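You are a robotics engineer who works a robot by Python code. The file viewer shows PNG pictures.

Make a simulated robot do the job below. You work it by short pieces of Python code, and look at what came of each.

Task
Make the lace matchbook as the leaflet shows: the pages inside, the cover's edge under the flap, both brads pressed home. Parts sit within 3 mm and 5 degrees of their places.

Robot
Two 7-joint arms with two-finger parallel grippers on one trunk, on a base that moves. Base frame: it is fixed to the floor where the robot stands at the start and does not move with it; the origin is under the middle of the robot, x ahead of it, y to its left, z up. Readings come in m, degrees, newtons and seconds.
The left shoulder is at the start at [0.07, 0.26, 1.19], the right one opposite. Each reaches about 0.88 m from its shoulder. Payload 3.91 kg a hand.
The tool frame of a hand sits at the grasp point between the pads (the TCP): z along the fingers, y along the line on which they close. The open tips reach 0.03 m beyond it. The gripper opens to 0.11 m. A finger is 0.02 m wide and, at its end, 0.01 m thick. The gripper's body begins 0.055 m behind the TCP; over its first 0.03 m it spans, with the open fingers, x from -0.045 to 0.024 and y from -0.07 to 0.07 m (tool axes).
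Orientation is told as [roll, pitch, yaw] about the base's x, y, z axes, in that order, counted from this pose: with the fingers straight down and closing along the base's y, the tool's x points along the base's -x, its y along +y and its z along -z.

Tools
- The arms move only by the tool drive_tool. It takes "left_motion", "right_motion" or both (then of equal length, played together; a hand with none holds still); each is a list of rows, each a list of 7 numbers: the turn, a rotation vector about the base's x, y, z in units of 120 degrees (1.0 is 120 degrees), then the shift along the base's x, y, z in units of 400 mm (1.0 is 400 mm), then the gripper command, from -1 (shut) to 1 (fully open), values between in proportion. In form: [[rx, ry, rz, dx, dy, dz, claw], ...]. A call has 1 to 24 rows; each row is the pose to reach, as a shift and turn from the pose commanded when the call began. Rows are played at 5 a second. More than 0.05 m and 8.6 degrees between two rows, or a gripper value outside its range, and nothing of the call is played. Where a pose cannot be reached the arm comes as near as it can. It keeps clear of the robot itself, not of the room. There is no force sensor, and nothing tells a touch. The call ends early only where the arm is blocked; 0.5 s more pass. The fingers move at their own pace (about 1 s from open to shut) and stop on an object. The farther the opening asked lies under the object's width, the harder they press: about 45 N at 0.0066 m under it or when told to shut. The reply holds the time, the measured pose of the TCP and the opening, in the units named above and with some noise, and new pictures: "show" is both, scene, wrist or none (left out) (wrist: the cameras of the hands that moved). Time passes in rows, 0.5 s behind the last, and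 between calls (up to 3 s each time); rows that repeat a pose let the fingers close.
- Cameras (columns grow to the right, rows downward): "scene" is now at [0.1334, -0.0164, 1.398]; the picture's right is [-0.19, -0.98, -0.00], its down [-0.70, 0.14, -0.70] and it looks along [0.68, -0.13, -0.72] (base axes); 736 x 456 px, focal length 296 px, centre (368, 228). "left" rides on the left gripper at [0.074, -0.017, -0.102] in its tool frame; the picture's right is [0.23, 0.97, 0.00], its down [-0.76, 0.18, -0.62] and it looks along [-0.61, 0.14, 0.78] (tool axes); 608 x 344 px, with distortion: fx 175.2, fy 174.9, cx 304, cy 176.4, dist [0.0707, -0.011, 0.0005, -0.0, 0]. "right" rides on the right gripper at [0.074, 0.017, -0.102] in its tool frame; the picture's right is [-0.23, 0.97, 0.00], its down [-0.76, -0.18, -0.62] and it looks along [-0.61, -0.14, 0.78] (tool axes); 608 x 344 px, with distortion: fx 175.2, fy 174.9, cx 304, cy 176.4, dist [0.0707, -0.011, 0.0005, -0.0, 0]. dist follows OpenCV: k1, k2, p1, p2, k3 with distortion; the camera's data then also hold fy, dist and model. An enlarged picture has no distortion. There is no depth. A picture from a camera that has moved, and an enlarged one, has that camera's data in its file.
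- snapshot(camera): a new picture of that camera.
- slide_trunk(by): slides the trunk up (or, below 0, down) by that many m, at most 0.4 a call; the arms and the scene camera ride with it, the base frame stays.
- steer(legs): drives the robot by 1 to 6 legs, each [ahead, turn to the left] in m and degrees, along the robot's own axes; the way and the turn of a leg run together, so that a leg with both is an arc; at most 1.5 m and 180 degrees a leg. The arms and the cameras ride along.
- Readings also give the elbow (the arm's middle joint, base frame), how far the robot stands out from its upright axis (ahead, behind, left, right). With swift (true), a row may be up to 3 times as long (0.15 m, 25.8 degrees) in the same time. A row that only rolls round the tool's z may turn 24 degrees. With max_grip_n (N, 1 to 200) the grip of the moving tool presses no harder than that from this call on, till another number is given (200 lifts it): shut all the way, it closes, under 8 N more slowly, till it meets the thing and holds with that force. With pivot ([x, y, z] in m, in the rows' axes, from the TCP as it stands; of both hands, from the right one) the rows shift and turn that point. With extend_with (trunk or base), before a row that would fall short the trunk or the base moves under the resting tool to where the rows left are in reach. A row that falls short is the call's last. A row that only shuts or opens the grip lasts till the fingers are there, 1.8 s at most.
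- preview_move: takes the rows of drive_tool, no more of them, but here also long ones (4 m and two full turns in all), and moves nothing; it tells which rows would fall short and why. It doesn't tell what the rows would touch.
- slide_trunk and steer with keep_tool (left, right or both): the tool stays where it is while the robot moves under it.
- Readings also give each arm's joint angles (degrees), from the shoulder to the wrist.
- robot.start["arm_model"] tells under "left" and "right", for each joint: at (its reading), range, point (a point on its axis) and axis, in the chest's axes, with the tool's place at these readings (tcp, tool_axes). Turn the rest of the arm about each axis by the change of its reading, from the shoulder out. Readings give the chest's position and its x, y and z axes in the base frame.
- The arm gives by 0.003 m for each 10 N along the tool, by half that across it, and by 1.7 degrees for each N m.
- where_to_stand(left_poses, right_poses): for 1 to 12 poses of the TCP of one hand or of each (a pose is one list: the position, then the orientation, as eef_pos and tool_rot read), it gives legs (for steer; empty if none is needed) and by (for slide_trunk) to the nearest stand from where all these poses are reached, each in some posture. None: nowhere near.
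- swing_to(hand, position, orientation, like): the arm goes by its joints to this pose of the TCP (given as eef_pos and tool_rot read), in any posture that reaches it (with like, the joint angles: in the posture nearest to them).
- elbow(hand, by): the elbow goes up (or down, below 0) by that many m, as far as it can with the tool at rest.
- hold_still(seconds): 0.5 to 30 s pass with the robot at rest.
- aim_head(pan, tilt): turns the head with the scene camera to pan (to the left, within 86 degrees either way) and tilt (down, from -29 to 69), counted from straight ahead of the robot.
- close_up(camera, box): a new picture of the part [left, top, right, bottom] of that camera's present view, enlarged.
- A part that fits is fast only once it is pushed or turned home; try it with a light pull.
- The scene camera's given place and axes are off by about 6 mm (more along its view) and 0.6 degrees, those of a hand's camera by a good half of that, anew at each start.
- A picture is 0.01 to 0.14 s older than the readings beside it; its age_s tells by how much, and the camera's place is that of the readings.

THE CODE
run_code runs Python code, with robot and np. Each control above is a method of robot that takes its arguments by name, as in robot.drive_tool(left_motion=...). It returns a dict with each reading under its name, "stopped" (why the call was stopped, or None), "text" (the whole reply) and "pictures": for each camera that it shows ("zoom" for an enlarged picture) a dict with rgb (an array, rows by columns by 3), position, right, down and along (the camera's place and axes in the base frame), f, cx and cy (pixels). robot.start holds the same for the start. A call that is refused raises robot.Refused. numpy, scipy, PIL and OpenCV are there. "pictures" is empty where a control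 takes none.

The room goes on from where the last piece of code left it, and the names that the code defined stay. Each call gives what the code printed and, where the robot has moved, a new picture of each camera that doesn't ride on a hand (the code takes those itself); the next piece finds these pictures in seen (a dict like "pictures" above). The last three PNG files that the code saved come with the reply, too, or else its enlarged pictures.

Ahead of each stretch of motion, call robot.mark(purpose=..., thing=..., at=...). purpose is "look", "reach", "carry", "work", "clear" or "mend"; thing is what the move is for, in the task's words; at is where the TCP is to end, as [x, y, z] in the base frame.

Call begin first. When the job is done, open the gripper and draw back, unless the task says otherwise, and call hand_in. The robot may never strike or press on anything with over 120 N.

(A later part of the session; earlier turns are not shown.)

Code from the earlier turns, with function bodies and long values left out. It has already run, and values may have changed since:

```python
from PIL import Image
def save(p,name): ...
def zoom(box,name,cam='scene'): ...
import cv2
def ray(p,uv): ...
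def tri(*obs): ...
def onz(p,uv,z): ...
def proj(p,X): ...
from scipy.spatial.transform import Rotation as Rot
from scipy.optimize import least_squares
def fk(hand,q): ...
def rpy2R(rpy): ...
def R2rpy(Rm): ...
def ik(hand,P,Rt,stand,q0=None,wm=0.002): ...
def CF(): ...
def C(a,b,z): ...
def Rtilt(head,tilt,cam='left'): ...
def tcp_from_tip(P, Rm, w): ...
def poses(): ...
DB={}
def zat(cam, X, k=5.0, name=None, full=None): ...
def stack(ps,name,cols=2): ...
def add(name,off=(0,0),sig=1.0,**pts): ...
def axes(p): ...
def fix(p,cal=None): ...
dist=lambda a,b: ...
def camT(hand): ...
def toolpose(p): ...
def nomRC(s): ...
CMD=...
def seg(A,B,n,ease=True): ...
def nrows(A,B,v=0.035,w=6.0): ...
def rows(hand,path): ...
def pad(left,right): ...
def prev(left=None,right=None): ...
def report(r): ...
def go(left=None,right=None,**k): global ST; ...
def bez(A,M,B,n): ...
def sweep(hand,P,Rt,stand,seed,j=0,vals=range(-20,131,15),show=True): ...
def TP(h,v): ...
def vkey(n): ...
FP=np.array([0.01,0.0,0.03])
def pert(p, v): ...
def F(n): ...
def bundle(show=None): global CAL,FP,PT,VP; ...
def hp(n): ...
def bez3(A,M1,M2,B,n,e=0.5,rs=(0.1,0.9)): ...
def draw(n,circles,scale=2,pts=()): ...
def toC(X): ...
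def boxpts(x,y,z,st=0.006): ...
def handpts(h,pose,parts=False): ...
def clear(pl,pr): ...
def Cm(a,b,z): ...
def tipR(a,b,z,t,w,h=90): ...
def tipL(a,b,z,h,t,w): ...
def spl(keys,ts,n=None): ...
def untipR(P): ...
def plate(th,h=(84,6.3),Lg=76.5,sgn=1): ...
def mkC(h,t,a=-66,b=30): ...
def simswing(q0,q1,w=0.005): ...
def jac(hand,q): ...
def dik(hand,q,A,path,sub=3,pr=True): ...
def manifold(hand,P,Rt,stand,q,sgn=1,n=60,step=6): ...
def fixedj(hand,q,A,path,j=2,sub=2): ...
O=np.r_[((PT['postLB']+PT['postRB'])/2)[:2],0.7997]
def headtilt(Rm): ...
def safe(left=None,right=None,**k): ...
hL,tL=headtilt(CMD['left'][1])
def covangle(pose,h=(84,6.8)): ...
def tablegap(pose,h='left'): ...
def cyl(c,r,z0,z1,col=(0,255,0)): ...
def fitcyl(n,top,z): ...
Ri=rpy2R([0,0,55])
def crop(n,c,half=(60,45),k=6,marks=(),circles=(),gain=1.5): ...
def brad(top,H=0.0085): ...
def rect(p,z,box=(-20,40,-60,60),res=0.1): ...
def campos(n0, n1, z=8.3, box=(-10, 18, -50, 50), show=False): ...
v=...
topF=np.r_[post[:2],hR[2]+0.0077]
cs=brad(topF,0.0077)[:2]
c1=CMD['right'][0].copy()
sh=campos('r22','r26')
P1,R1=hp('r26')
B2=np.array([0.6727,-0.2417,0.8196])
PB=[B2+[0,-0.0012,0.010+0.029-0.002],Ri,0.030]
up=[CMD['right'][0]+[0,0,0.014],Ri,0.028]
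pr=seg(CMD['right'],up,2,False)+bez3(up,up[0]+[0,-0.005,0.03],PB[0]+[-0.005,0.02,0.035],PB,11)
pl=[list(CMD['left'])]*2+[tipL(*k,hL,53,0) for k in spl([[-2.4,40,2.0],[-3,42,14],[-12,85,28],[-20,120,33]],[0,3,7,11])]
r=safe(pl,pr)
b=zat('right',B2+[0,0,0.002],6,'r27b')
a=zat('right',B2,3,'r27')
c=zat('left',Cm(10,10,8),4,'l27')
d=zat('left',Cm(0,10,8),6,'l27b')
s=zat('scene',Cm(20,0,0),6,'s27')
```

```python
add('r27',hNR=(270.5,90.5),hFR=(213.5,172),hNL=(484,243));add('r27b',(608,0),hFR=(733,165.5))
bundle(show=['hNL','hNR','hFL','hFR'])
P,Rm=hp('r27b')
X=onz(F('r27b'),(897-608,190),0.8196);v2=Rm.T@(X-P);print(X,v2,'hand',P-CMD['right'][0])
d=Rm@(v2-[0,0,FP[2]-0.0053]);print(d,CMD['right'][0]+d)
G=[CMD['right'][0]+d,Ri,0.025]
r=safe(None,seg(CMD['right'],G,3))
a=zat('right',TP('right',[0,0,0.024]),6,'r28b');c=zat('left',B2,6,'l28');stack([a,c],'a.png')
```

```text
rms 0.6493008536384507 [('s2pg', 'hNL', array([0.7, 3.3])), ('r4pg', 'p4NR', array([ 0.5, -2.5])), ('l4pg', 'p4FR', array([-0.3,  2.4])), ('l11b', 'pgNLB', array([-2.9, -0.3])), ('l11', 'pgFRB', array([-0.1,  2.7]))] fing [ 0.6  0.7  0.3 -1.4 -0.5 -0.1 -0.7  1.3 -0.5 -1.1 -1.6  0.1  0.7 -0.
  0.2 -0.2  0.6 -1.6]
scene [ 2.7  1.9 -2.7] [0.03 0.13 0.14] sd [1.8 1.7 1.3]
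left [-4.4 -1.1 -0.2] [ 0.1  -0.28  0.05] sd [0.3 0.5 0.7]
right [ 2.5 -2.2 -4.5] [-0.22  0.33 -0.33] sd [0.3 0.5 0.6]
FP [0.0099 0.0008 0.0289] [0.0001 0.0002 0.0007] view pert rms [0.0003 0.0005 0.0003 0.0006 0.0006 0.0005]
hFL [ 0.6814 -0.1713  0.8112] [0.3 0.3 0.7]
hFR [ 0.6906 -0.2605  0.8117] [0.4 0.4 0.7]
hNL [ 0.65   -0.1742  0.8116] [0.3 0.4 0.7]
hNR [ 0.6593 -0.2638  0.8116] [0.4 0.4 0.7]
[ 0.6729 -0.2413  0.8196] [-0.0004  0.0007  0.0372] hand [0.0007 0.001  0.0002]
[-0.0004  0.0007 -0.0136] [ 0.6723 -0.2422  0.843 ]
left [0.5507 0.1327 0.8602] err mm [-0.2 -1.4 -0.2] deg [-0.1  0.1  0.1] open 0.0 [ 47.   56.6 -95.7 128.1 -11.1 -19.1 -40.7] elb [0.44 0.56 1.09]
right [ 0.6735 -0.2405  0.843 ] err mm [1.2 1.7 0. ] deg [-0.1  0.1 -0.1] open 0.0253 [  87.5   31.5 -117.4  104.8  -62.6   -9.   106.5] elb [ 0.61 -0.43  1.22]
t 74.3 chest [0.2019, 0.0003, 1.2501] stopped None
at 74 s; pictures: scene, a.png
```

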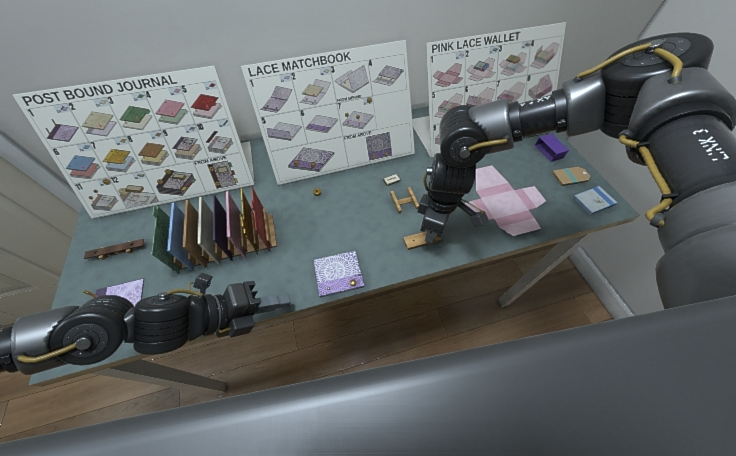

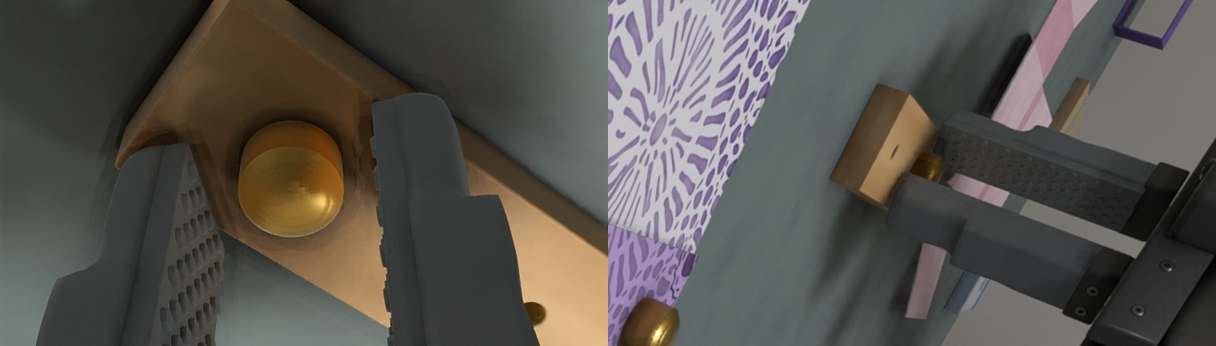

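```python
G=[CMD['right'][0].copy(),Ri,0.0]
r=go(None,[G],max_grip_n=45)
assert 0.010<r['right_opening']<0.017
hL_,e=tri((F('s27'),(292,281)),(F('l27b'),(907-608,528-346)));print(toC(hL_),e)
PI=[np.r_[(hL_+CF()@np.array([-0.0012,0,0]))[:2]-[0.0004,0.0008],0.8535],Ri,0.0]
robot.mark(purpose='carry',thing='brad',at=[PI[0][0],PI[0][1],0.837])
up=[G[0]+[0,0,0.015],Ri,0.0]
pr=seg(G,up,2,False)+bez3(up,up[0]+[0,0.005,0.03],PI[0]+[0.005,-0.02,0.035],PI,13)
clear([CMD['left']],pr+[[PI[0]-[0,0,0.02],Ri,0.03]]);prev(None,pr+[[PI[0]-[0,0,0.025],Ri,0.0]])
r=safe(None,pr)
a=zat('right',Cm(0,28,15),3,'r29');b=zat('right',Cm(0,28,18),6,'r29b');c=zat('left',Cm(0,28,16),6,'l29')
stack([a,b,c],'a.png')
```

```text
left [0.5506 0.1326 0.8602] err mm [-0.3 -1.5 -0.2] deg [-0.1  0.1  0.1] open 0.0 [ 47.   56.6 -95.7 128.1 -11.1 -19.1 -40.7] elb [0.44 0.56 1.09]
right [ 0.6724 -0.2412  0.8431] err mm [0.1 1.  0.1] deg [-0.1  0.1 -0.1] open 0.0135 [  87.5   31.6 -117.4  105.   -62.7   -9.1  106.6] elb [ 0.61 -0.44  1.22]
t 74.9 chest [0.2019, 0.0002, 1.2501] stopped None
[-1.5 28.6  9.2] [0.2, 0.2]
gap, left low, right low: [(296, 35, 21), (297, 35, 28), (296, 35, 32), (290, 35, 37), (277, 35, 41), (256, 35, 46), (228, 35, 49), (194, 35, 50), (159, 35, 50), (126, 35, 48), (98, 35, 44), (72, 35, 39), (55, 35, 34), (45, 35, 28), (40, 35, 24), (32, 35, 4)]
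every row is in reach
left [0.5513 0.1335 0.8588] err mm [ 0.4 -0.6 -1.6] deg [-0.1  0.1  0.1] open 0.0 [ 46.8  56.6 -95.7 127.8 -10.9 -18.9 -40.9] elb [0.44 0.56 1.09]
right [0.5793 0.0265 0.853 ] err mm [-0.2  0.3 -0.5] deg [-0.1  0.1 -0.1] open 0.0135 [  85.2   -7.8 -113.4  100.5  -68.4   -8.5  142.5] elb [ 0.64 -0.18  1.21]
t 78.4 chest [0.2016, 0.0, 1.2515] stopped None
at 78 s; pictures: scene, a.png
```

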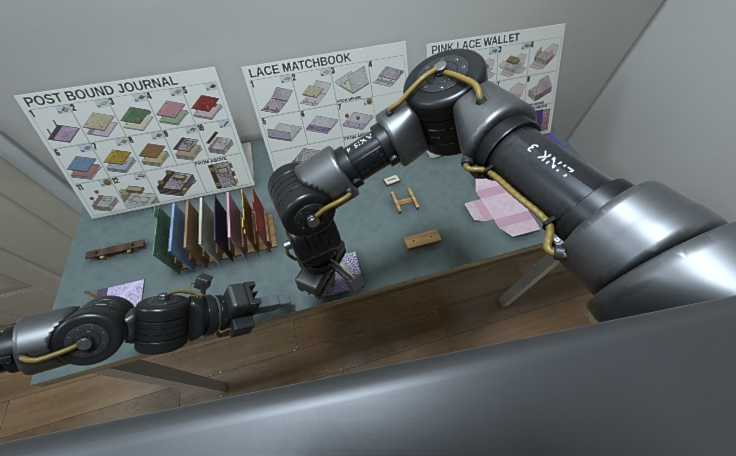

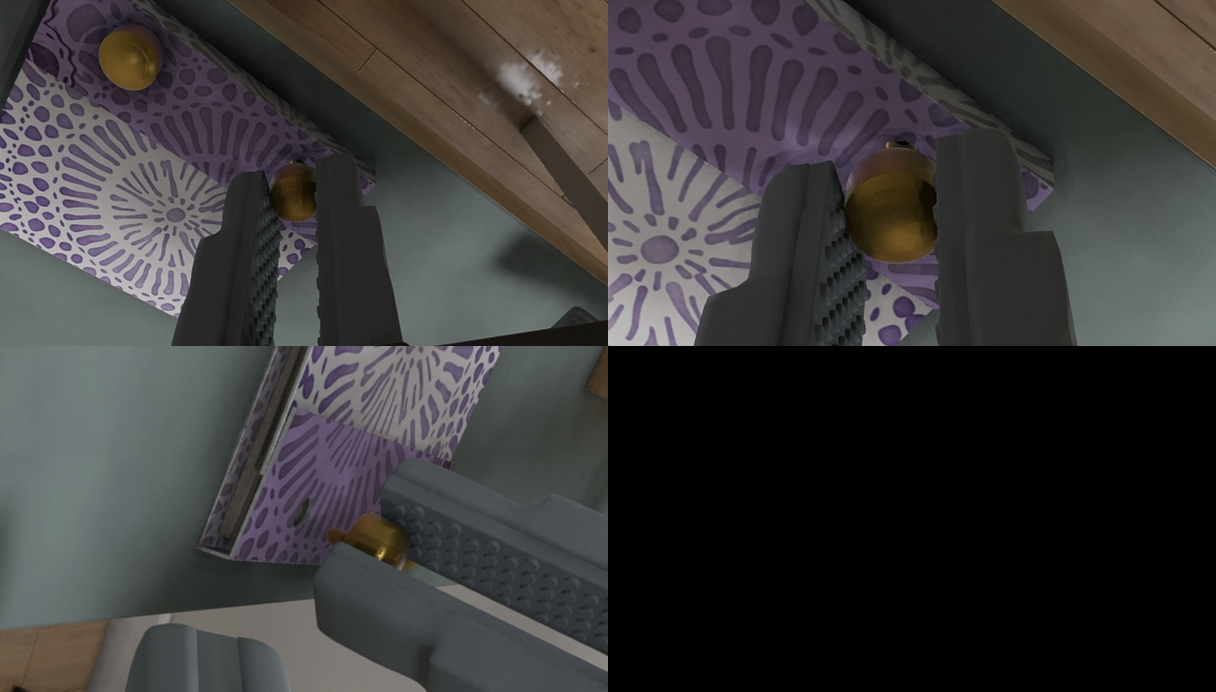

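```python
def campos2(n0,n1,z,box,piv):
    def hpass(im):
        g=np.log(im.astype(np.float32)[...,1]+8);return cv2.GaussianBlur(g,(0,0),2)-cv2.GaussianBlur(g,(0,0),10)
    def mask(im):
        f=cv2.GaussianBlur(im.astype(np.float32),(0,0),1.5);m=((f[...,2]>f[...,1]*1.07)&(f[...,0]>f[...,1]*1.03)&(f[...,1]>15)).astype(np.uint8);return cv2.erode(m,np.ones((15,15),np.uint8))>0
    i0=rect(F(n0),z,box,0.15);g0=hpass(i0);p1=F(n1);m=mask(i0)&mask(rect(p1,z,box,0.15))
    def T(x):
        Rz=Rot.from_euler('z',x[3],degrees=True).as_matrix();return Rz,lambda X:piv+Rz@(X-piv)+CF()@x[:3]/1000
    def f(x):
        Rz,t=T(x);q=dict(p1);q['position']=t(p1['position'])
        for k in('right','down','along'):q[k]=Rz@p1[k]
        g=hpass(rect(q,z,box,0.15))[m][::3];return g/g.std()-g0[m][::3]/g0[m].std()
    best=min(([dx,dy,0,0] for dx in np.arange(-2.5,2.6,0.5) for dy in np.arange(-2.5,2.6,0.5)),key=lambda x:(f(np.array(x))**2).sum())
    s=least_squares(lambda x:f(x-10),np.array(best)+10.,diff_step=0.01,loss='soft_l1',f_scale=0.5);print('  reg',(s.x-10).round(2),m.sum(),np.sqrt((s.fun**2).mean()).round(2));return T(s.x-10)[1]
P1,R1=hp('r29b')
# head's rim centre on the plane tool z = 0.0235
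o,dd=ray(F('r29b'),(897.5-608,218.5));oo=R1.T@(o-P1);dd=R1.T@dd;v3=oo+dd*(0.0235-oo[2])/dd[2];print('in tool',v3,'first',v)
zf=8.8;hS=onz(F('s27'),(292,281),O[2]+zf/1000);h22=onz(F('r22b'),(532.5,329.5),O[2]+0.0083)
for n0,z,h in (('s27',zf,hS),('r22',8.3,h22)):
    for n1 in ('r29','r29b'):
        t=campos2(n0,n1,z,(-10,17,-18,50),h);print(n0,n1,'brad - hole',toC(t(P1+R1@v3))-toC(h))
stack([crop('r29b',(290,195),(70,85),4,circles=brad(P1+R1@v3,0.0077)+[(hL_,0.0031,(0,255,0))],gain=2.2),crop('l29',(345,185),(70,55),6,circles=brad(P1+R1@v3,0.0077)+[(hL_,0.0031,(0,255,0))],gain=1.8)],'a.png')
```

```text
in tool [0.0016 0.0001 0.0235] first [-0.0003 -0.0002  0.0235]
  reg [-0.58 -0.31 -0.1  -0.06] 49145 0.31
s27 r29 brad - hole [-1.5 -1.2 21.2]
  reg [-0.76 -0.44  0.24 -0.08] 40441 0.4
s27 r29b brad - hole [-1.7 -1.3 21.5]
  reg [ 0.66  0.03 -0.75  0.2 ] 17133 0.55
r22 r29 brad - hole [-1.5 -1.2 21. ]
  reg [ 0.5  -0.17 -0.29 -0.11] 15699 0.62
r22 r29b brad - hole [-1.6 -1.4 21.5]
at 78 s; pictures: a.png
```

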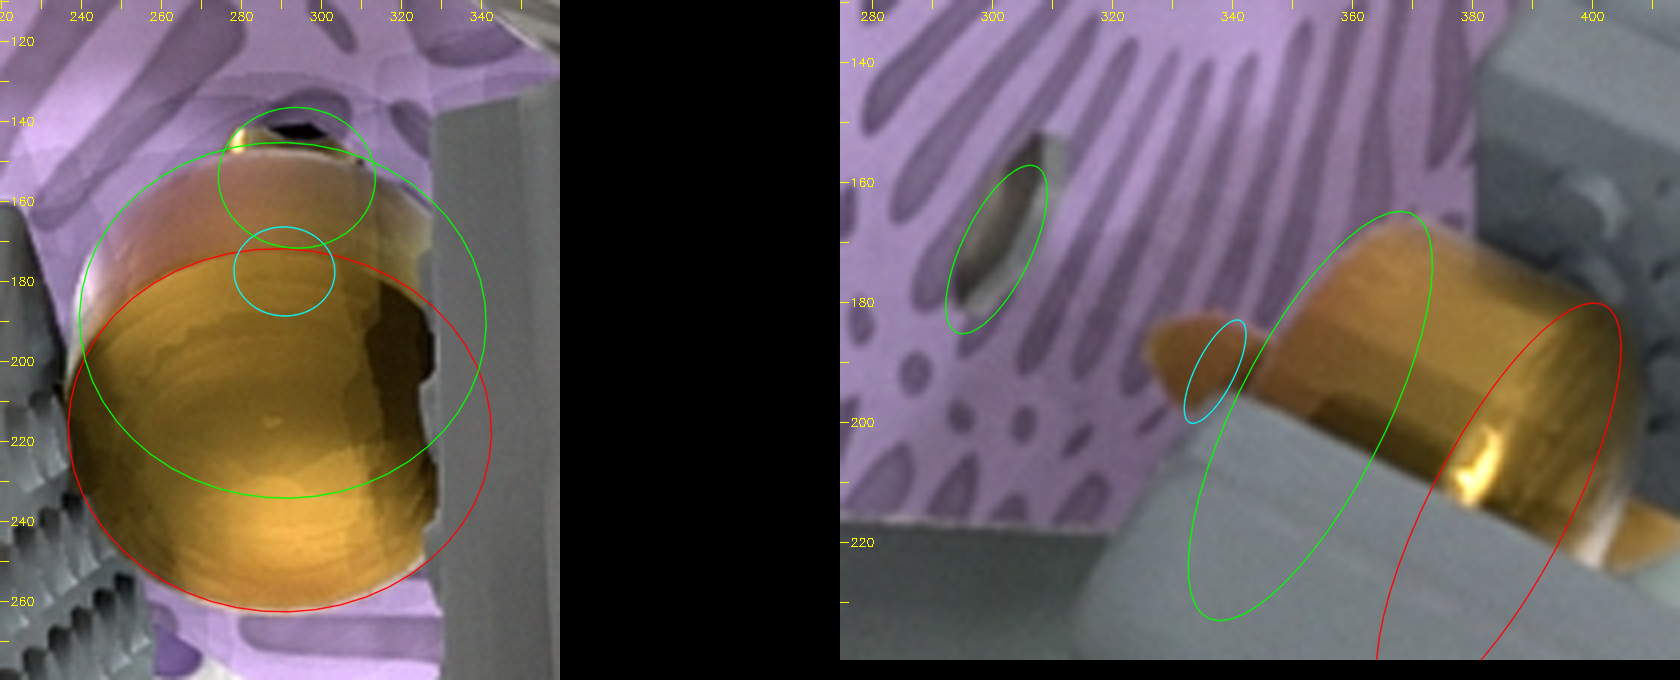

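```python
B=[CMD['right'][0]+CF()@np.array([0.0008,0.0011,-0.0053]),Ri,0.0]
r=safe(None,seg(CMD['right'],B,2))
a=zat('right',Cm(0,28,15),3,'r30');c=zat('left',Cm(0,28,12),6,'l30')
P1,R1=hp('r30');t=campos2('s27','r30',zf,(-10,17,-18,50),hS);print('brad - hole',toC(t(P1+R1@v3))-toC(hS))
Image.fromarray(crop('l30',(325,180),(70,55),6,gain=1.8)).save('a.png')
```

```text
left [0.5512 0.1335 0.8588] err mm [ 0.3 -0.6 -1.6] deg [-0.1  0.1  0.1] open 0.0 [ 46.8  56.6 -95.7 127.8 -10.9 -18.9 -40.9] elb [0.44 0.56 1.09]
right [0.5821 0.0259 0.8487] err mm [ 1.9 -1.5  0.5] deg [-0.   0.1 -0. ] open 0.0135 [  84.7   -8.  -113.7   99.6  -68.1   -8.8  142. ] elb [ 0.64 -0.18  1.2 ]
t 79.2 chest [0.2015, 0.0, 1.2515] stopped None
  reg [ 0.48  1.61 -1.35 -0.05] 44451 0.25
brad - hole [-1.1  0.2 16.3]
at 79 s; pictures: scene, a.png
```

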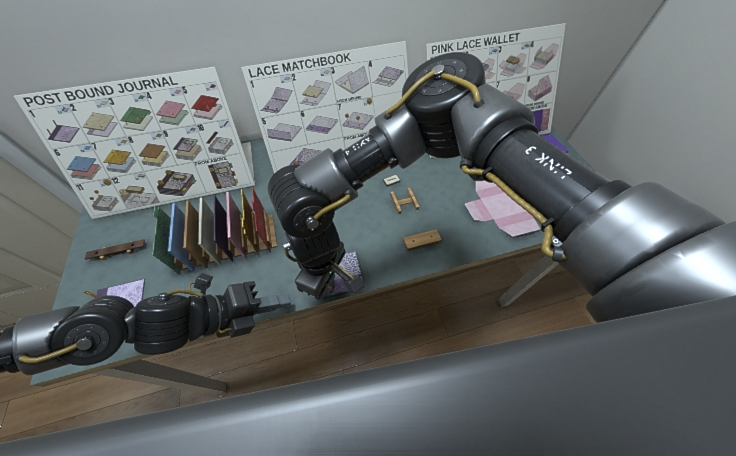

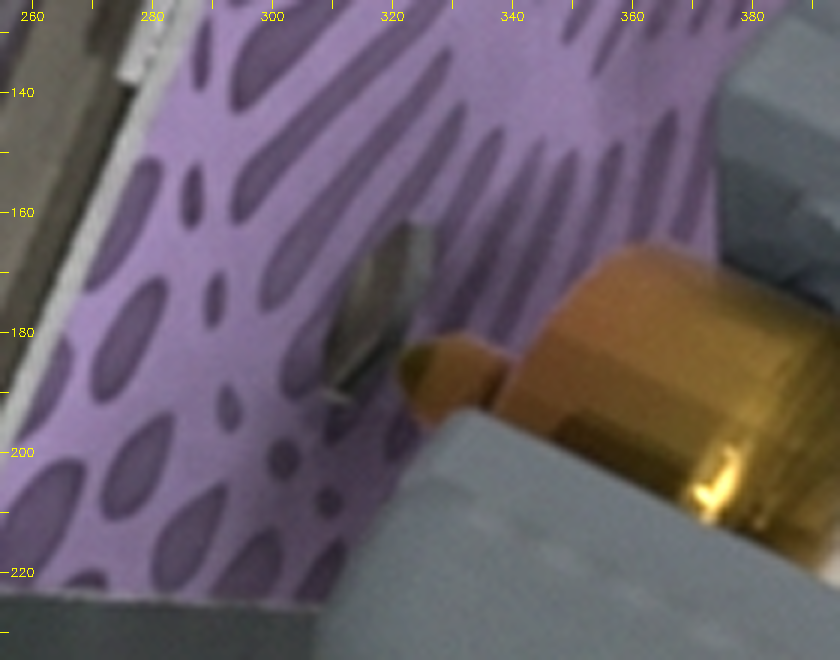

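```python
c2=CMD['right'][0].copy()+CF()@np.array([0.0001,-0.0001,0])
robot.mark(purpose='work',thing='brad',at=(c2-[0,0,0.009]).tolist())
r=safe(None,[[c2+[0,0,-z/1000],Ri,0.0] for z in (2,4,6,8.5,11,14,16.5)])
a=zat('right',Cm(0,28,15),3,'r31');c=zat('left',Cm(0,28,12),6,'l31')
P1,R1=hp('r31');t=campos2('s27','r31',zf,(-10,17,-18,50),hS);print('brad - hole',toC(t(P1+R1@v3))-toC(hS))
stack([a,c,crop('l31',(315,175),(70,55),5,gain=1.8)],'a.png')
```

```text
left [0.5504 0.1328 0.8605] err mm [-0.5 -1.3  0.1] deg [-0.1 -0.   0.1] open 0.0 [ 46.8  56.5 -95.7 127.7 -10.8 -18.9 -41. ] elb [0.44 0.56 1.09]
right [0.5802 0.0274 0.8386] err mm [-0.2  0.1  6.9] deg [0. 0. 0.] open 0.0135 [  83.5   -8.2 -114.5   98.3  -67.6   -9.6  140.9] elb [ 0.64 -0.18  1.2 ]
t 80.8 chest [0.1995, 0.0009, 1.2528] stopped None
  reg [ 1.52  0.49 -0.21 -0.49] 43858 0.26
brad - hole [-1.   0.5  8.3]
at 81 s; pictures: scene, a.png
```

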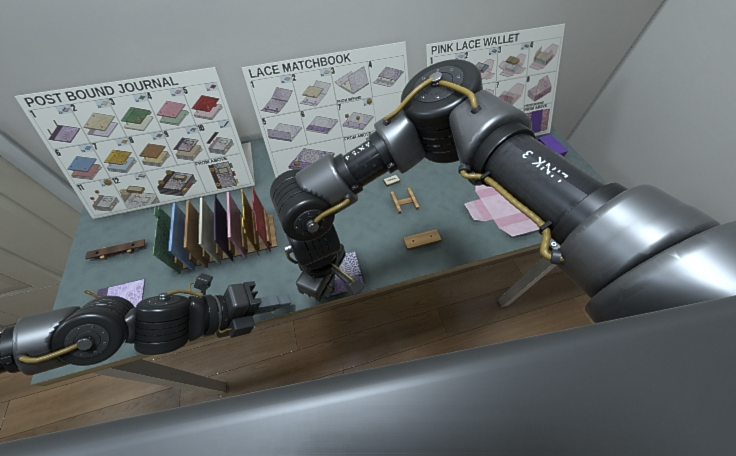

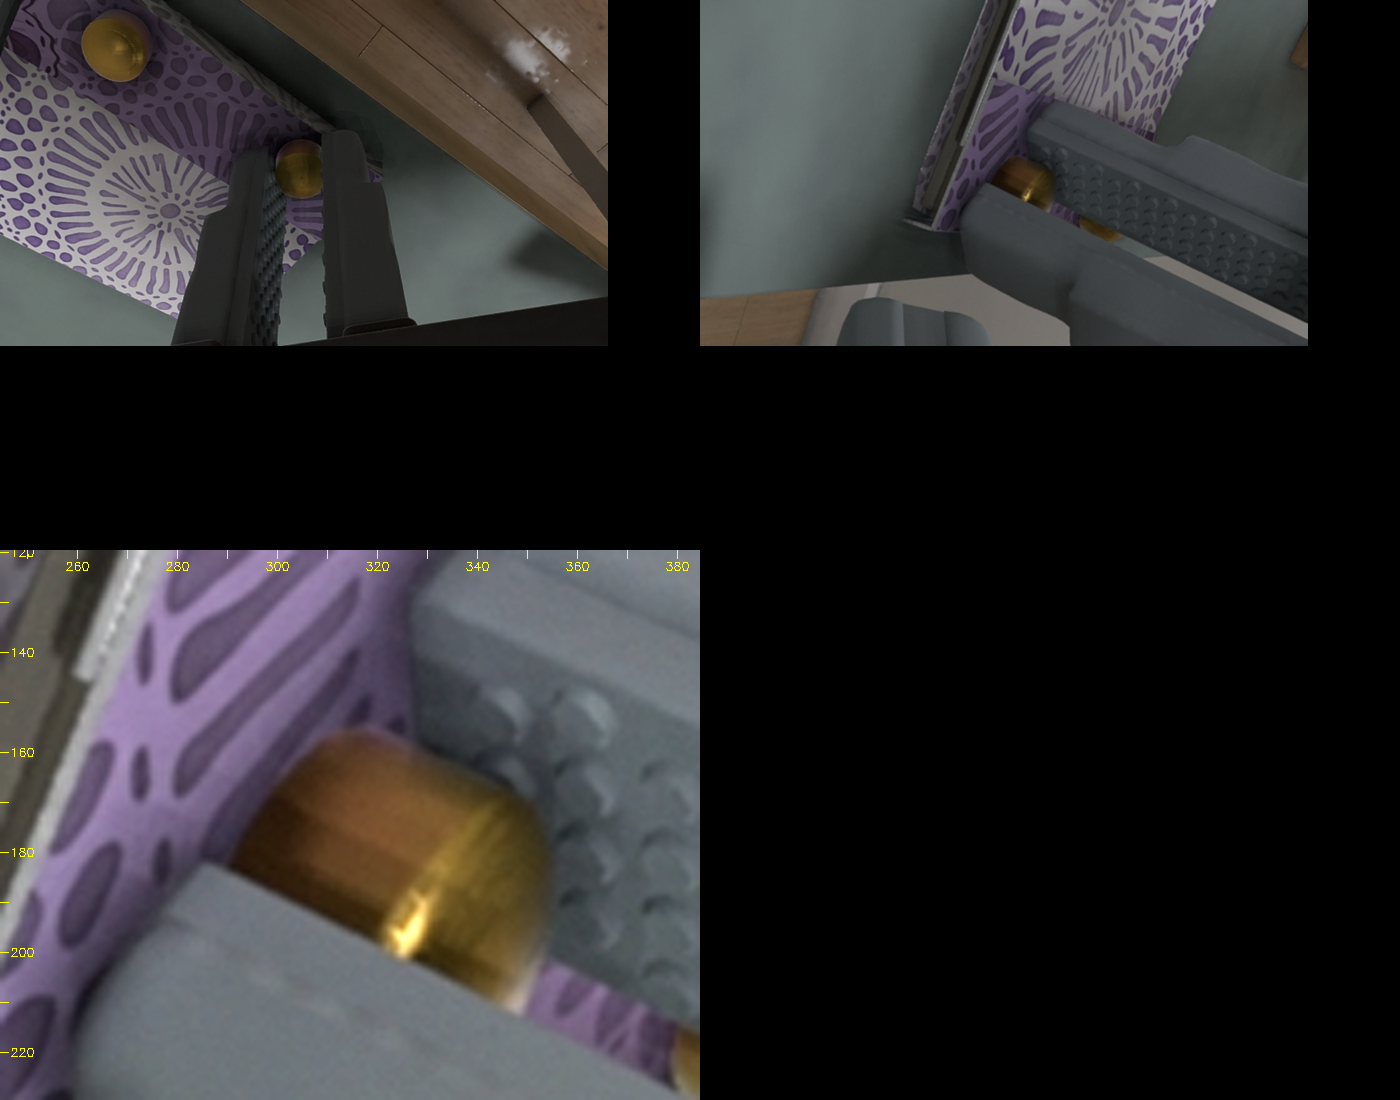

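```python
r=safe(None,[[c2+[0,0,-z/1000],Ri,0.0] for z in (19.5,)])
a=zat('right',Cm(0,28,15),3,'r32');c=zat('left',Cm(0,28,12),6,'l32')
P1,R1=hp('r32');t=campos2('s27','r32',zf,(-10,17,-18,50),hS);print('brad - hole',toC(t(P1+R1@v3))-toC(hS))
def same(n0,n1):
    p,q=DB[n0],DB[n1];s=p['f']/q['f'];M=np.array([[s,0,p['cx']-s*q['cx']],[0,s,p['cy']-s*q['cy']]]);return cv2.warpAffine(q['rgb'],M,p['rgb'].shape[1::-1],flags=cv2.INTER_CUBIC)
A_=DB['l31']['rgb'];B_=same('l31','l32');big=lambda i:cv2.resize(i[100:260,190:400],None,fx=3,fy=3,interpolation=cv2.INTER_CUBIC)
stack([big(A_),big(B_),big(np.clip(np.abs(A_.astype(int)-B_)*5,0,255).astype(np.uint8))],'a.png')
```

```text
left [0.5507 0.1326 0.8602] err mm [-0.2 -1.5 -0.2] deg [-0.1 -0.   0. ] open 0.0 [ 46.6  56.5 -95.7 127.6 -10.7 -18.8 -41.2] elb [0.44 0.56 1.09]
right [0.5801 0.0274 0.8384] err mm [-0.3  0.1  9.7] deg [-0.1 -0.1 -0.1] open 0.0135 [  83.8   -8.4 -115.3   98.2  -66.6   -9.3  140.9] elb [ 0.64 -0.18  1.2 ]
t 81.3 chest [0.1986, -0.0004, 1.2542] stopped None
  reg [ 1.49  0.55 -0.22 -0.48] 43597 0.27
brad - hole [-1.   0.5  8.1]
at 81 s; pictures: scene, a.png
```

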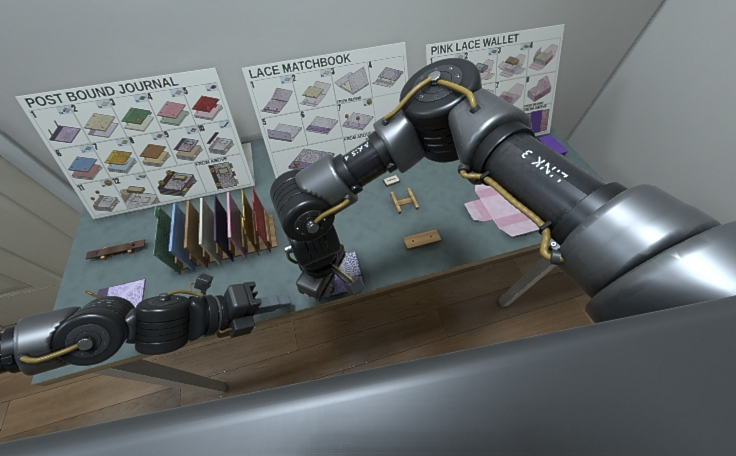

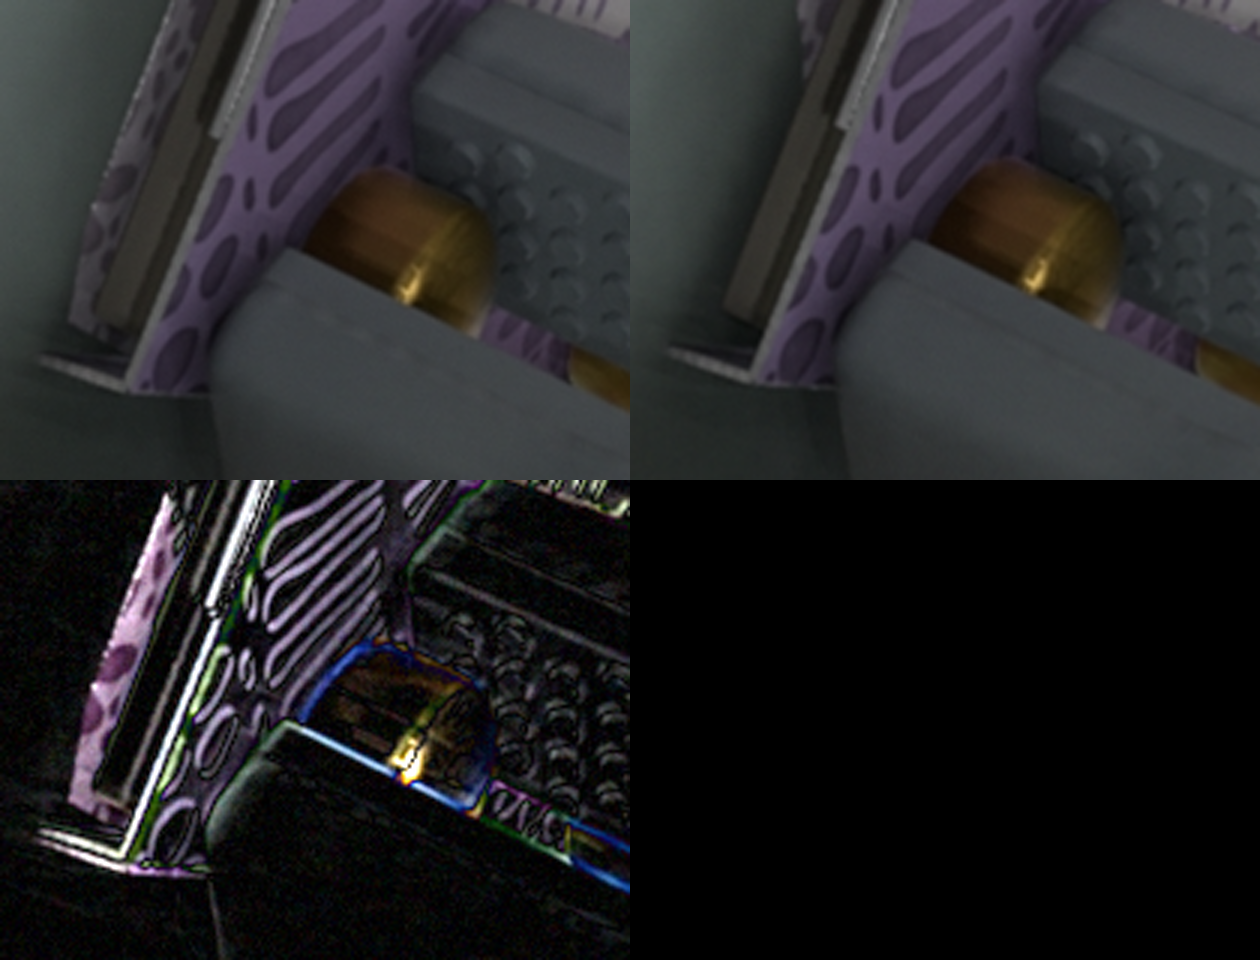

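```python
r=safe(None,[[c2+[0,0,-z/1000],Ri,0.0] for z in (14,9.5,6.2)])
a=zat('right',Cm(0,28,15),3,'r33');c=zat('left',Cm(0,28,12),6,'l33')
P1,R1=hp('r33');t=campos2('s27','r33',zf,(-10,17,-18,50),hS);print('brad - hole',toC(t(P1+R1@v3))-toC(hS))
stack([big(A_),big(same('l31','l33')),a,c],'a.png')
```

```text
left [0.5503 0.133  0.8605] err mm [-0.6 -1.1  0.1] deg [-0.1  0.1  0.1] open 0.0 [ 46.7  56.6 -95.7 127.8 -10.8 -18.9 -41.1] elb [0.44 0.56 1.09]
right [0.5817 0.0266 0.8421] err mm [ 1.3 -0.7  0.1] deg [-0.1  0.1 -0.1] open 0.0135 [  84.2   -8.2 -114.8   98.9  -67.1   -9.1  141.4] elb [ 0.64 -0.18  1.2 ]
t 82.3 chest [0.2026, 0.0008, 1.2527] stopped None
  reg [ 0.04  0.47 -3.18 -0.47] 44035 0.3
brad - hole [-0.9  0.2  7.8]
at 82 s; pictures: scene, a.png
```

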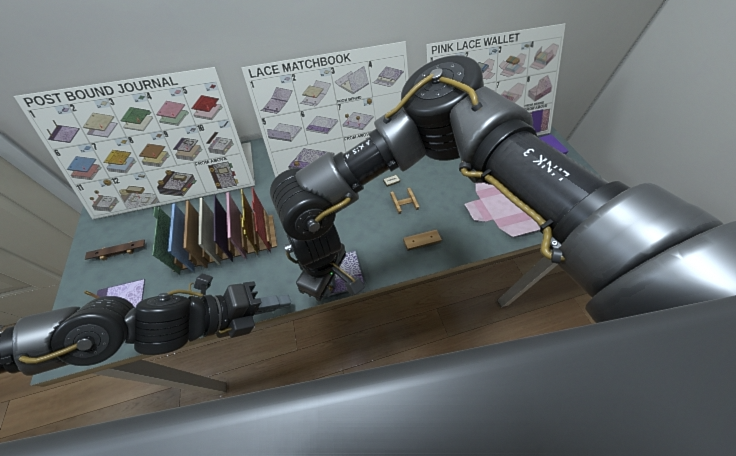

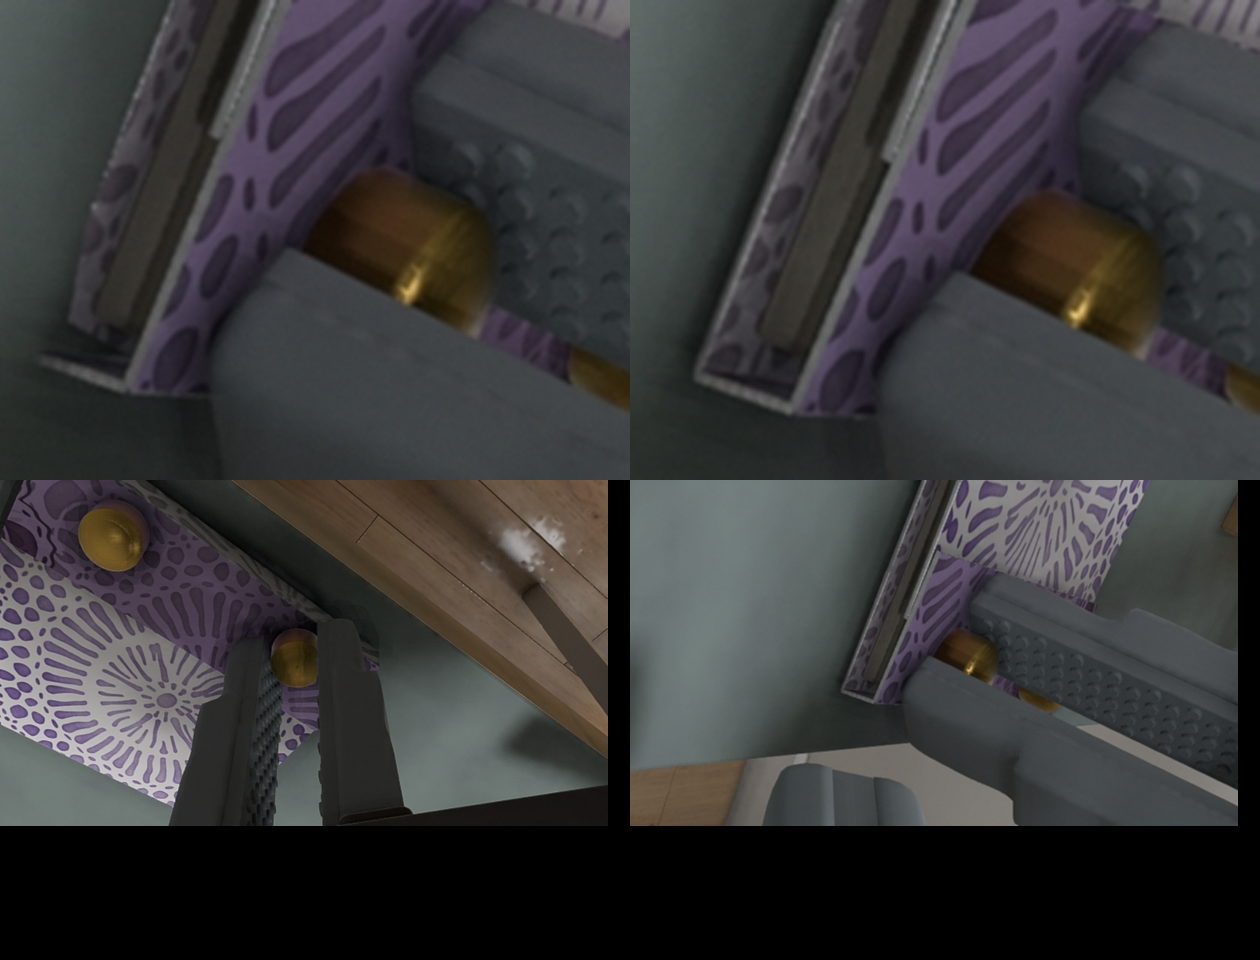

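```python
E=c2+[0.03,0,-0.0095]
robot.mark(purpose='carry',thing='lace matchbook',at=E.tolist())
pr=[[c2+[x/1000,0,-z/1000],Ri,0.0] for x,z in ((2,4),(10,3),(20,3),(28,4),(30,7),(30,9.5))]
r=safe(None,pr)
assert r is not None
robot.mark(purpose='clear',thing='lace matchbook',at=(E+[0,-0.16,0.14]).tolist())
r=safe(None,[[E,Ri,0.034]])
assert r['right_opening']>0.028
up=[E+[0,0,0.025],Ri,0.04];End=[E+[0.0,-0.16,0.14],Ri,0.11]
pr=seg(CMD['right'],up,2,False)+bez3(up,up[0]+[0,0,0.05],End[0]+[0,0.05,-0.01],End,8)
Lend=[CMD['left'][0]+[0.01,0.03,0.05],CMD['left'][1],0.11]
pl=[list(CMD['left'])]*3+seg(CMD['left'],Lend,7)
clear(pl,pr)
r=safe(pl,pr)
X=Cm(65,0,5)
a=zat('right',X,4,'r34');c=zat('left',X,3.5,'l34');d=zat('left',Cm(30,20,8),6,'l34b');b=zat('right',Cm(30,-20,8),6,'r34b')
s=zat('scene',X,6,'s34');stack([a,b,c,d],'a.png');save(s,'b.png')
```

```text
left [0.5503 0.133  0.8603] err mm [-0.6 -1.1 -0.1] deg [-0.1  0.1  0.1] open 0.0 [ 46.7  56.6 -95.7 127.7 -10.8 -18.8 -41.1] elb [0.44 0.56 1.09]
right [0.6114 0.0262 0.8401] err mm [ 1.  -1.1  1.4] deg [-0.1  0.1 -0.1] open 0.0135 [  84.4   -7.4 -114.9   93.4  -66.1   -6.8  135.5] elb [ 0.64 -0.18  1.21]
t 83.9 chest [0.2026, 0.0009, 1.2529] stopped None
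left [0.5503 0.133  0.8602] err mm [-0.6 -1.1 -0.2] deg [-0.1  0.1  0.1] open 0.0 [ 46.7  56.6 -95.7 127.7 -10.8 -18.8 -41.1] elb [0.44 0.56 1.09]
right [0.6115 0.0263 0.8399] err mm [ 1.1 -1.   1.2] deg [-0.1  0.1 -0.1] open 0.0334 [  84.4   -7.4 -114.9   93.3  -66.1   -6.8  135.5] elb [ 0.64 -0.18  1.21]
t 84.5 chest [0.2026, 0.0008, 1.2529] stopped None
gap, left low, right low: [(49, 35, 22), (49, 35, 34), (54, 35, 46), (66, 35, 64), (81, 36, 85), (104, 37, 107), (131, 38, 125), (156, 39, 138), (172, 40, 146), (180, 41, 149)]
left [0.56   0.1646 0.9088] err mm [-0.9  0.5 -1.6] deg [ 0.2 -0.2  0.3] open 0.1099 [ 53.8  63.7 -93.4 133.6 -17.7 -15.8 -33.6] elb [0.43 0.59 1.14]
right [ 0.6097 -0.1312  0.9772] err mm [-0.7  1.5 -1.5] deg [0.2 0.1 0. ] open 0.1097 [ 104.    18.  -111.2  125.2  -68.6    1.5  140. ] elb [ 0.63 -0.35  1.33]
t 87.0 chest [0.2015, 0.0001, 1.2501] stopped None
at 87 s; pictures: scene, a.png, b.png
```

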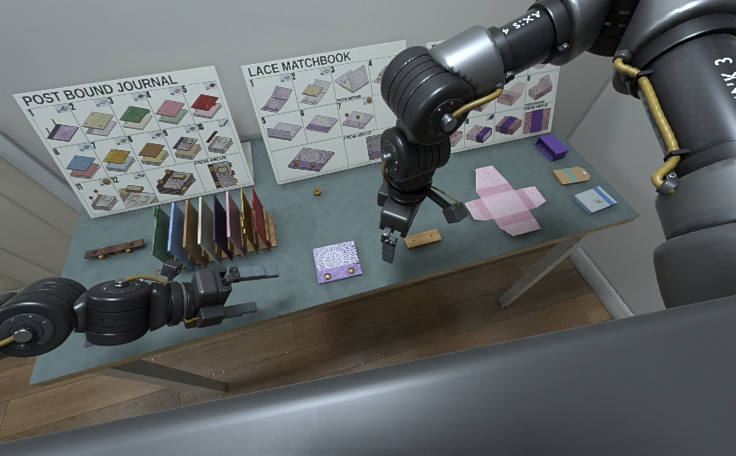

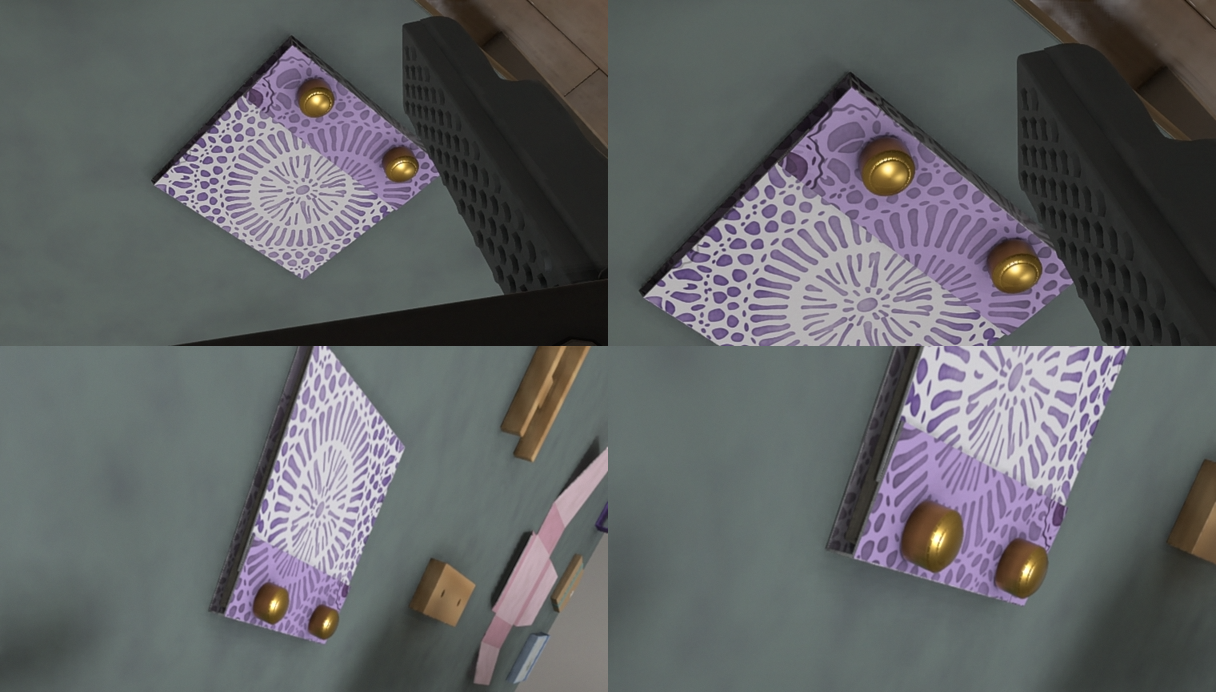

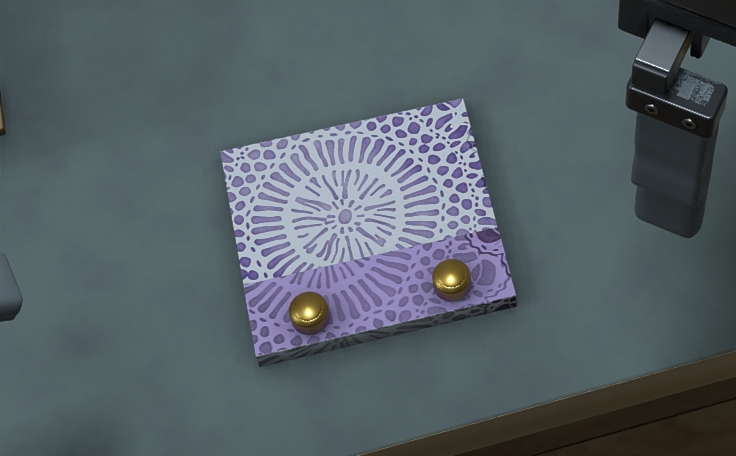

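```python
e1=zat('left',Cm(112,50,4),6,'l34c');e2=zat('right',Cm(112,-50,4),6,'r34c')
stack([crop('l34c',proj(F('l34c'),Cm(112,50,4)),(60,45),5,gain=1.8),crop('r34c',proj(F('r34c'),Cm(112,-50,4)),(60,45),5,gain=2.2),crop('l34b',(240,200),(60,45),5,gain=1.8),crop('r34b',(243,85),(60,45),5,gain=2.2)],'a.png')
pts=dict(flapNL=((F('s34'),(255,357)),(F('l34b'),(852-608,556-346))),flapNR=((F('s34'),(516,296)),(F('l34b'),(1025-608,605-346)),(F('r34b'),(850-608,87))),
 flapEL=((F('s34'),(245,285)),(F('l34b'),(901-608,427-346)),(F('r34'),(394,211))),flapER=((F('s34'),(498,228)),(F('l34b'),(1066-608,507-346)),(F('r34b'),(783-608,167))),
 covFL=((F('s34'),(221,152)),(F('r34'),(303,280))),covFR=((F('s34'),(463,99)),(F('l34'),(405,446-346)),(F('r34'),(154,184))),
 baseNL=((F('s34'),(260,366)),(F('l34b'),(826-608,549-346))),baseNR=((F('s34'),(517,307)),(F('r34b'),(849-608,72))),
 bradL=((F('s34'),(308,307)),(F('l34b'),(947-608,543-346)),(F('r34b'),(1015-608,271))),bradR=((F('s34'),(451,274)),(F('l34b'),(1033-608,573-346)),(F('r34b'),(887-608,172))))
Q={k:tri(*o) for k,o in pts.items()}
oo=(Q['baseNL'][0]+Q['baseNR'][0])/2;bb=Q['baseNL'][0]-Q['baseNR'][0];bb[2]=0;bb/=np.linalg.norm(bb);aa=np.cross(bb,[0,0,1])
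for k,(X,e) in Q.items(): print(k,(np.array([(X-oo)@aa-0.0118,(X-oo)@bb,X[2]-oo[2]])*1000).round(1),e)
S=robot.snapshot(camera='scene')['pictures']['scene'];Image.fromarray(zoom([0,120,660,390],'c.png')['rgb']).save('b.png')
```

```text
flapNL [-10.9  51.6   6.7] [0.4, 0.4]
flapNR [-10.5 -50.7   7.7] [0.5, 0.6, 0.7]
flapEL [19.1 51.5  8.4] [1.0, 1.9, 1.6]
flapER [ 19.2 -49.5   8.6] [1.6, 1.0, 1.4]
covFL [81.1 51.1  8.9] [0.6, 0.6]
covFR [ 82.7 -50.1   5.8] [0.6, 0.6, 0.7]
baseNL [-11.8  51.   -1.2] [0.7, 0.7]
baseNR [-11.8 -51.    1.2] [0.4, 0.4]
bradL [-0.5 28.2 16.5] [0.9, 0.7, 0.2]
bradR [ -0.2 -27.7  16.4] [1.0, 1.0, 0.2]
at 87 s; pictures: a.png, c.png, b.png
```

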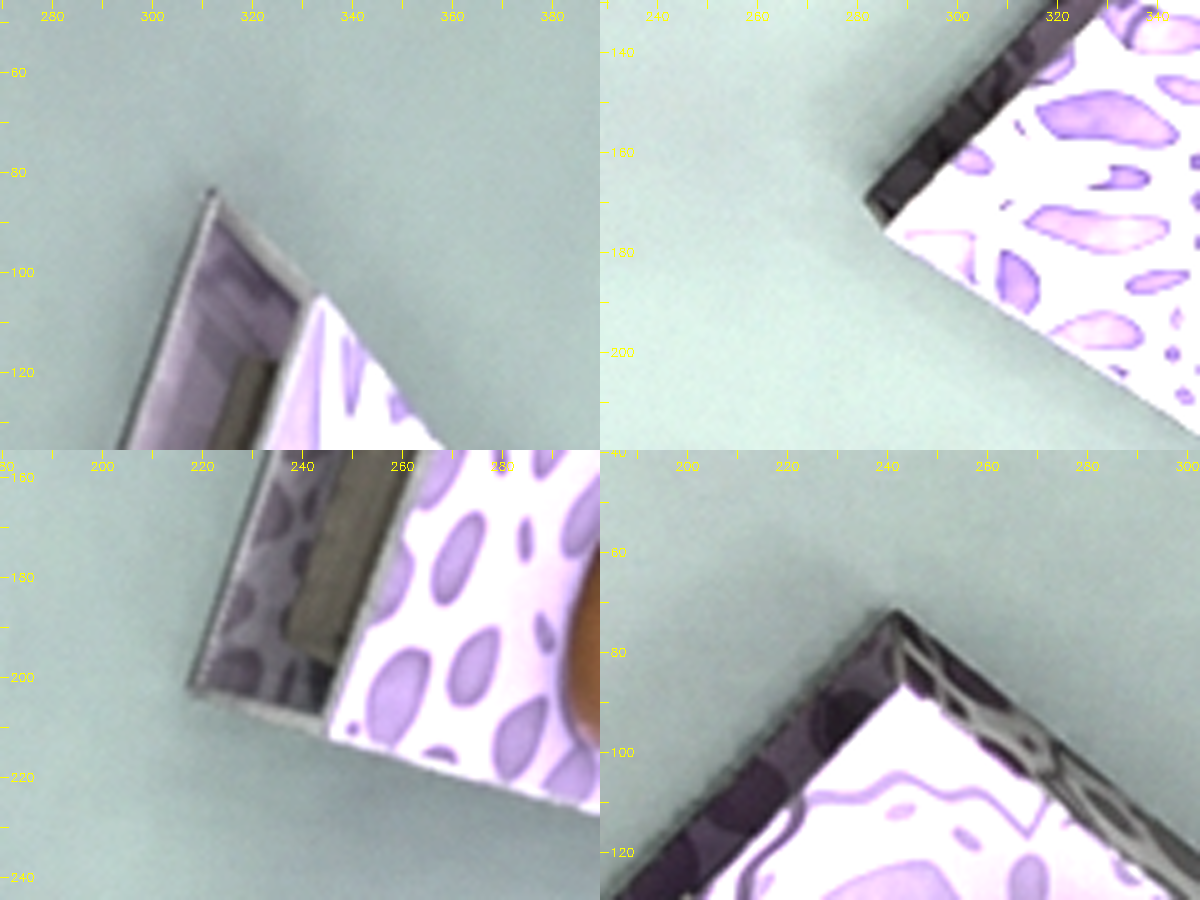

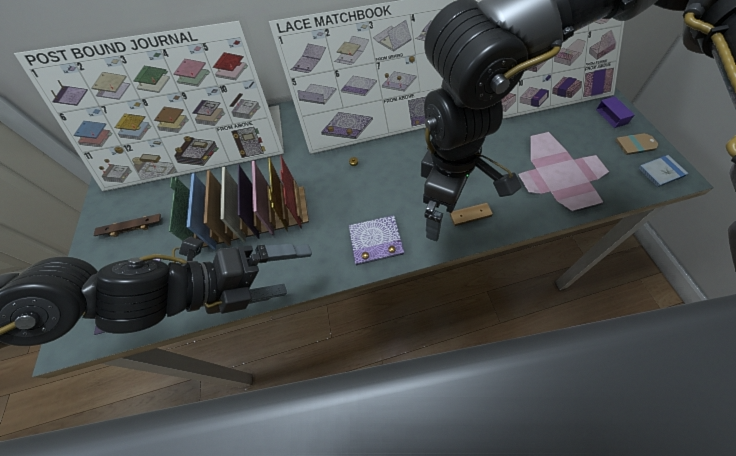

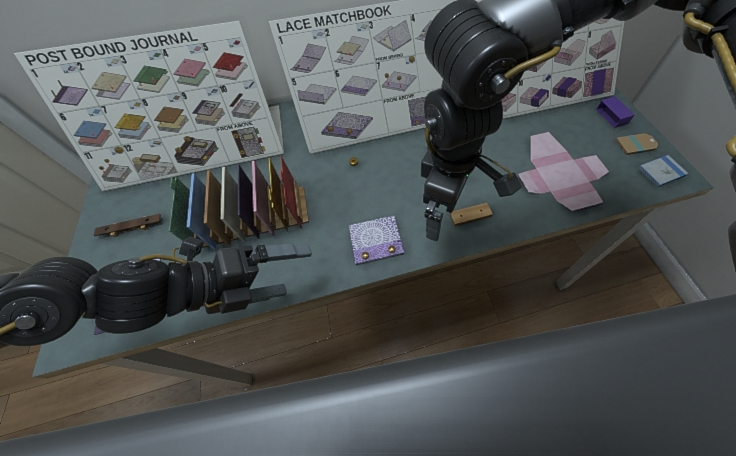

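```python
def side(n,uv):
    o,d=ray(F(n),uv);p0=Q['baseNL'][0];X=o+d*((p0-o)@bb)/(d@bb);return np.array([(X-p0)@aa,X[2]-p0[2]])*1000
P=dict(baseFar=side('l34c',(311.5,84.5)),covFar=side('l34c',(333,105)),baseNear=side('l34b',(218.5,203)),flapNear=side('l34b',(245,211)),flapEdge=side('l34b',(901-608,427-346)),covEdge=side('l34b',(877-608,481-346)),pgFar=side('l34c',(319,117)))
print({k:v.round(1) for k,v in P.items()})
e=P['baseFar']-P['baseNear'];e/=np.linalg.norm(e);n=np.array([-e[1],e[0]])
for k,v in P.items(): print(k,np.array([(v-P['baseNear'])@e-11.8,(v-P['baseNear'])@n]).round(1))
zoom([250,45,400,185],'a.png')
```

```text
{'baseFar': array([96.3, -0.7]), 'covFar': array([94. ,  5.6]), 'baseNear': array([-0.6, -0.2]), 'flapNear': array([0.3, 7.5]), 'flapEdge': array([29.4,  8. ]), 'covEdge': array([17.4,  6.8]), 'pgFar': array([91.6,  3.4])}
baseFar [85.1  0. ]
covFar [82.7  6.3]
baseNear [-11.8   0. ]
flapNear [-10.9   7.7]
flapEdge [18.1  8.4]
covEdge [6.1 7.1]
pgFar [80.4  4.1]
at 87 s; pictures: a.png
```

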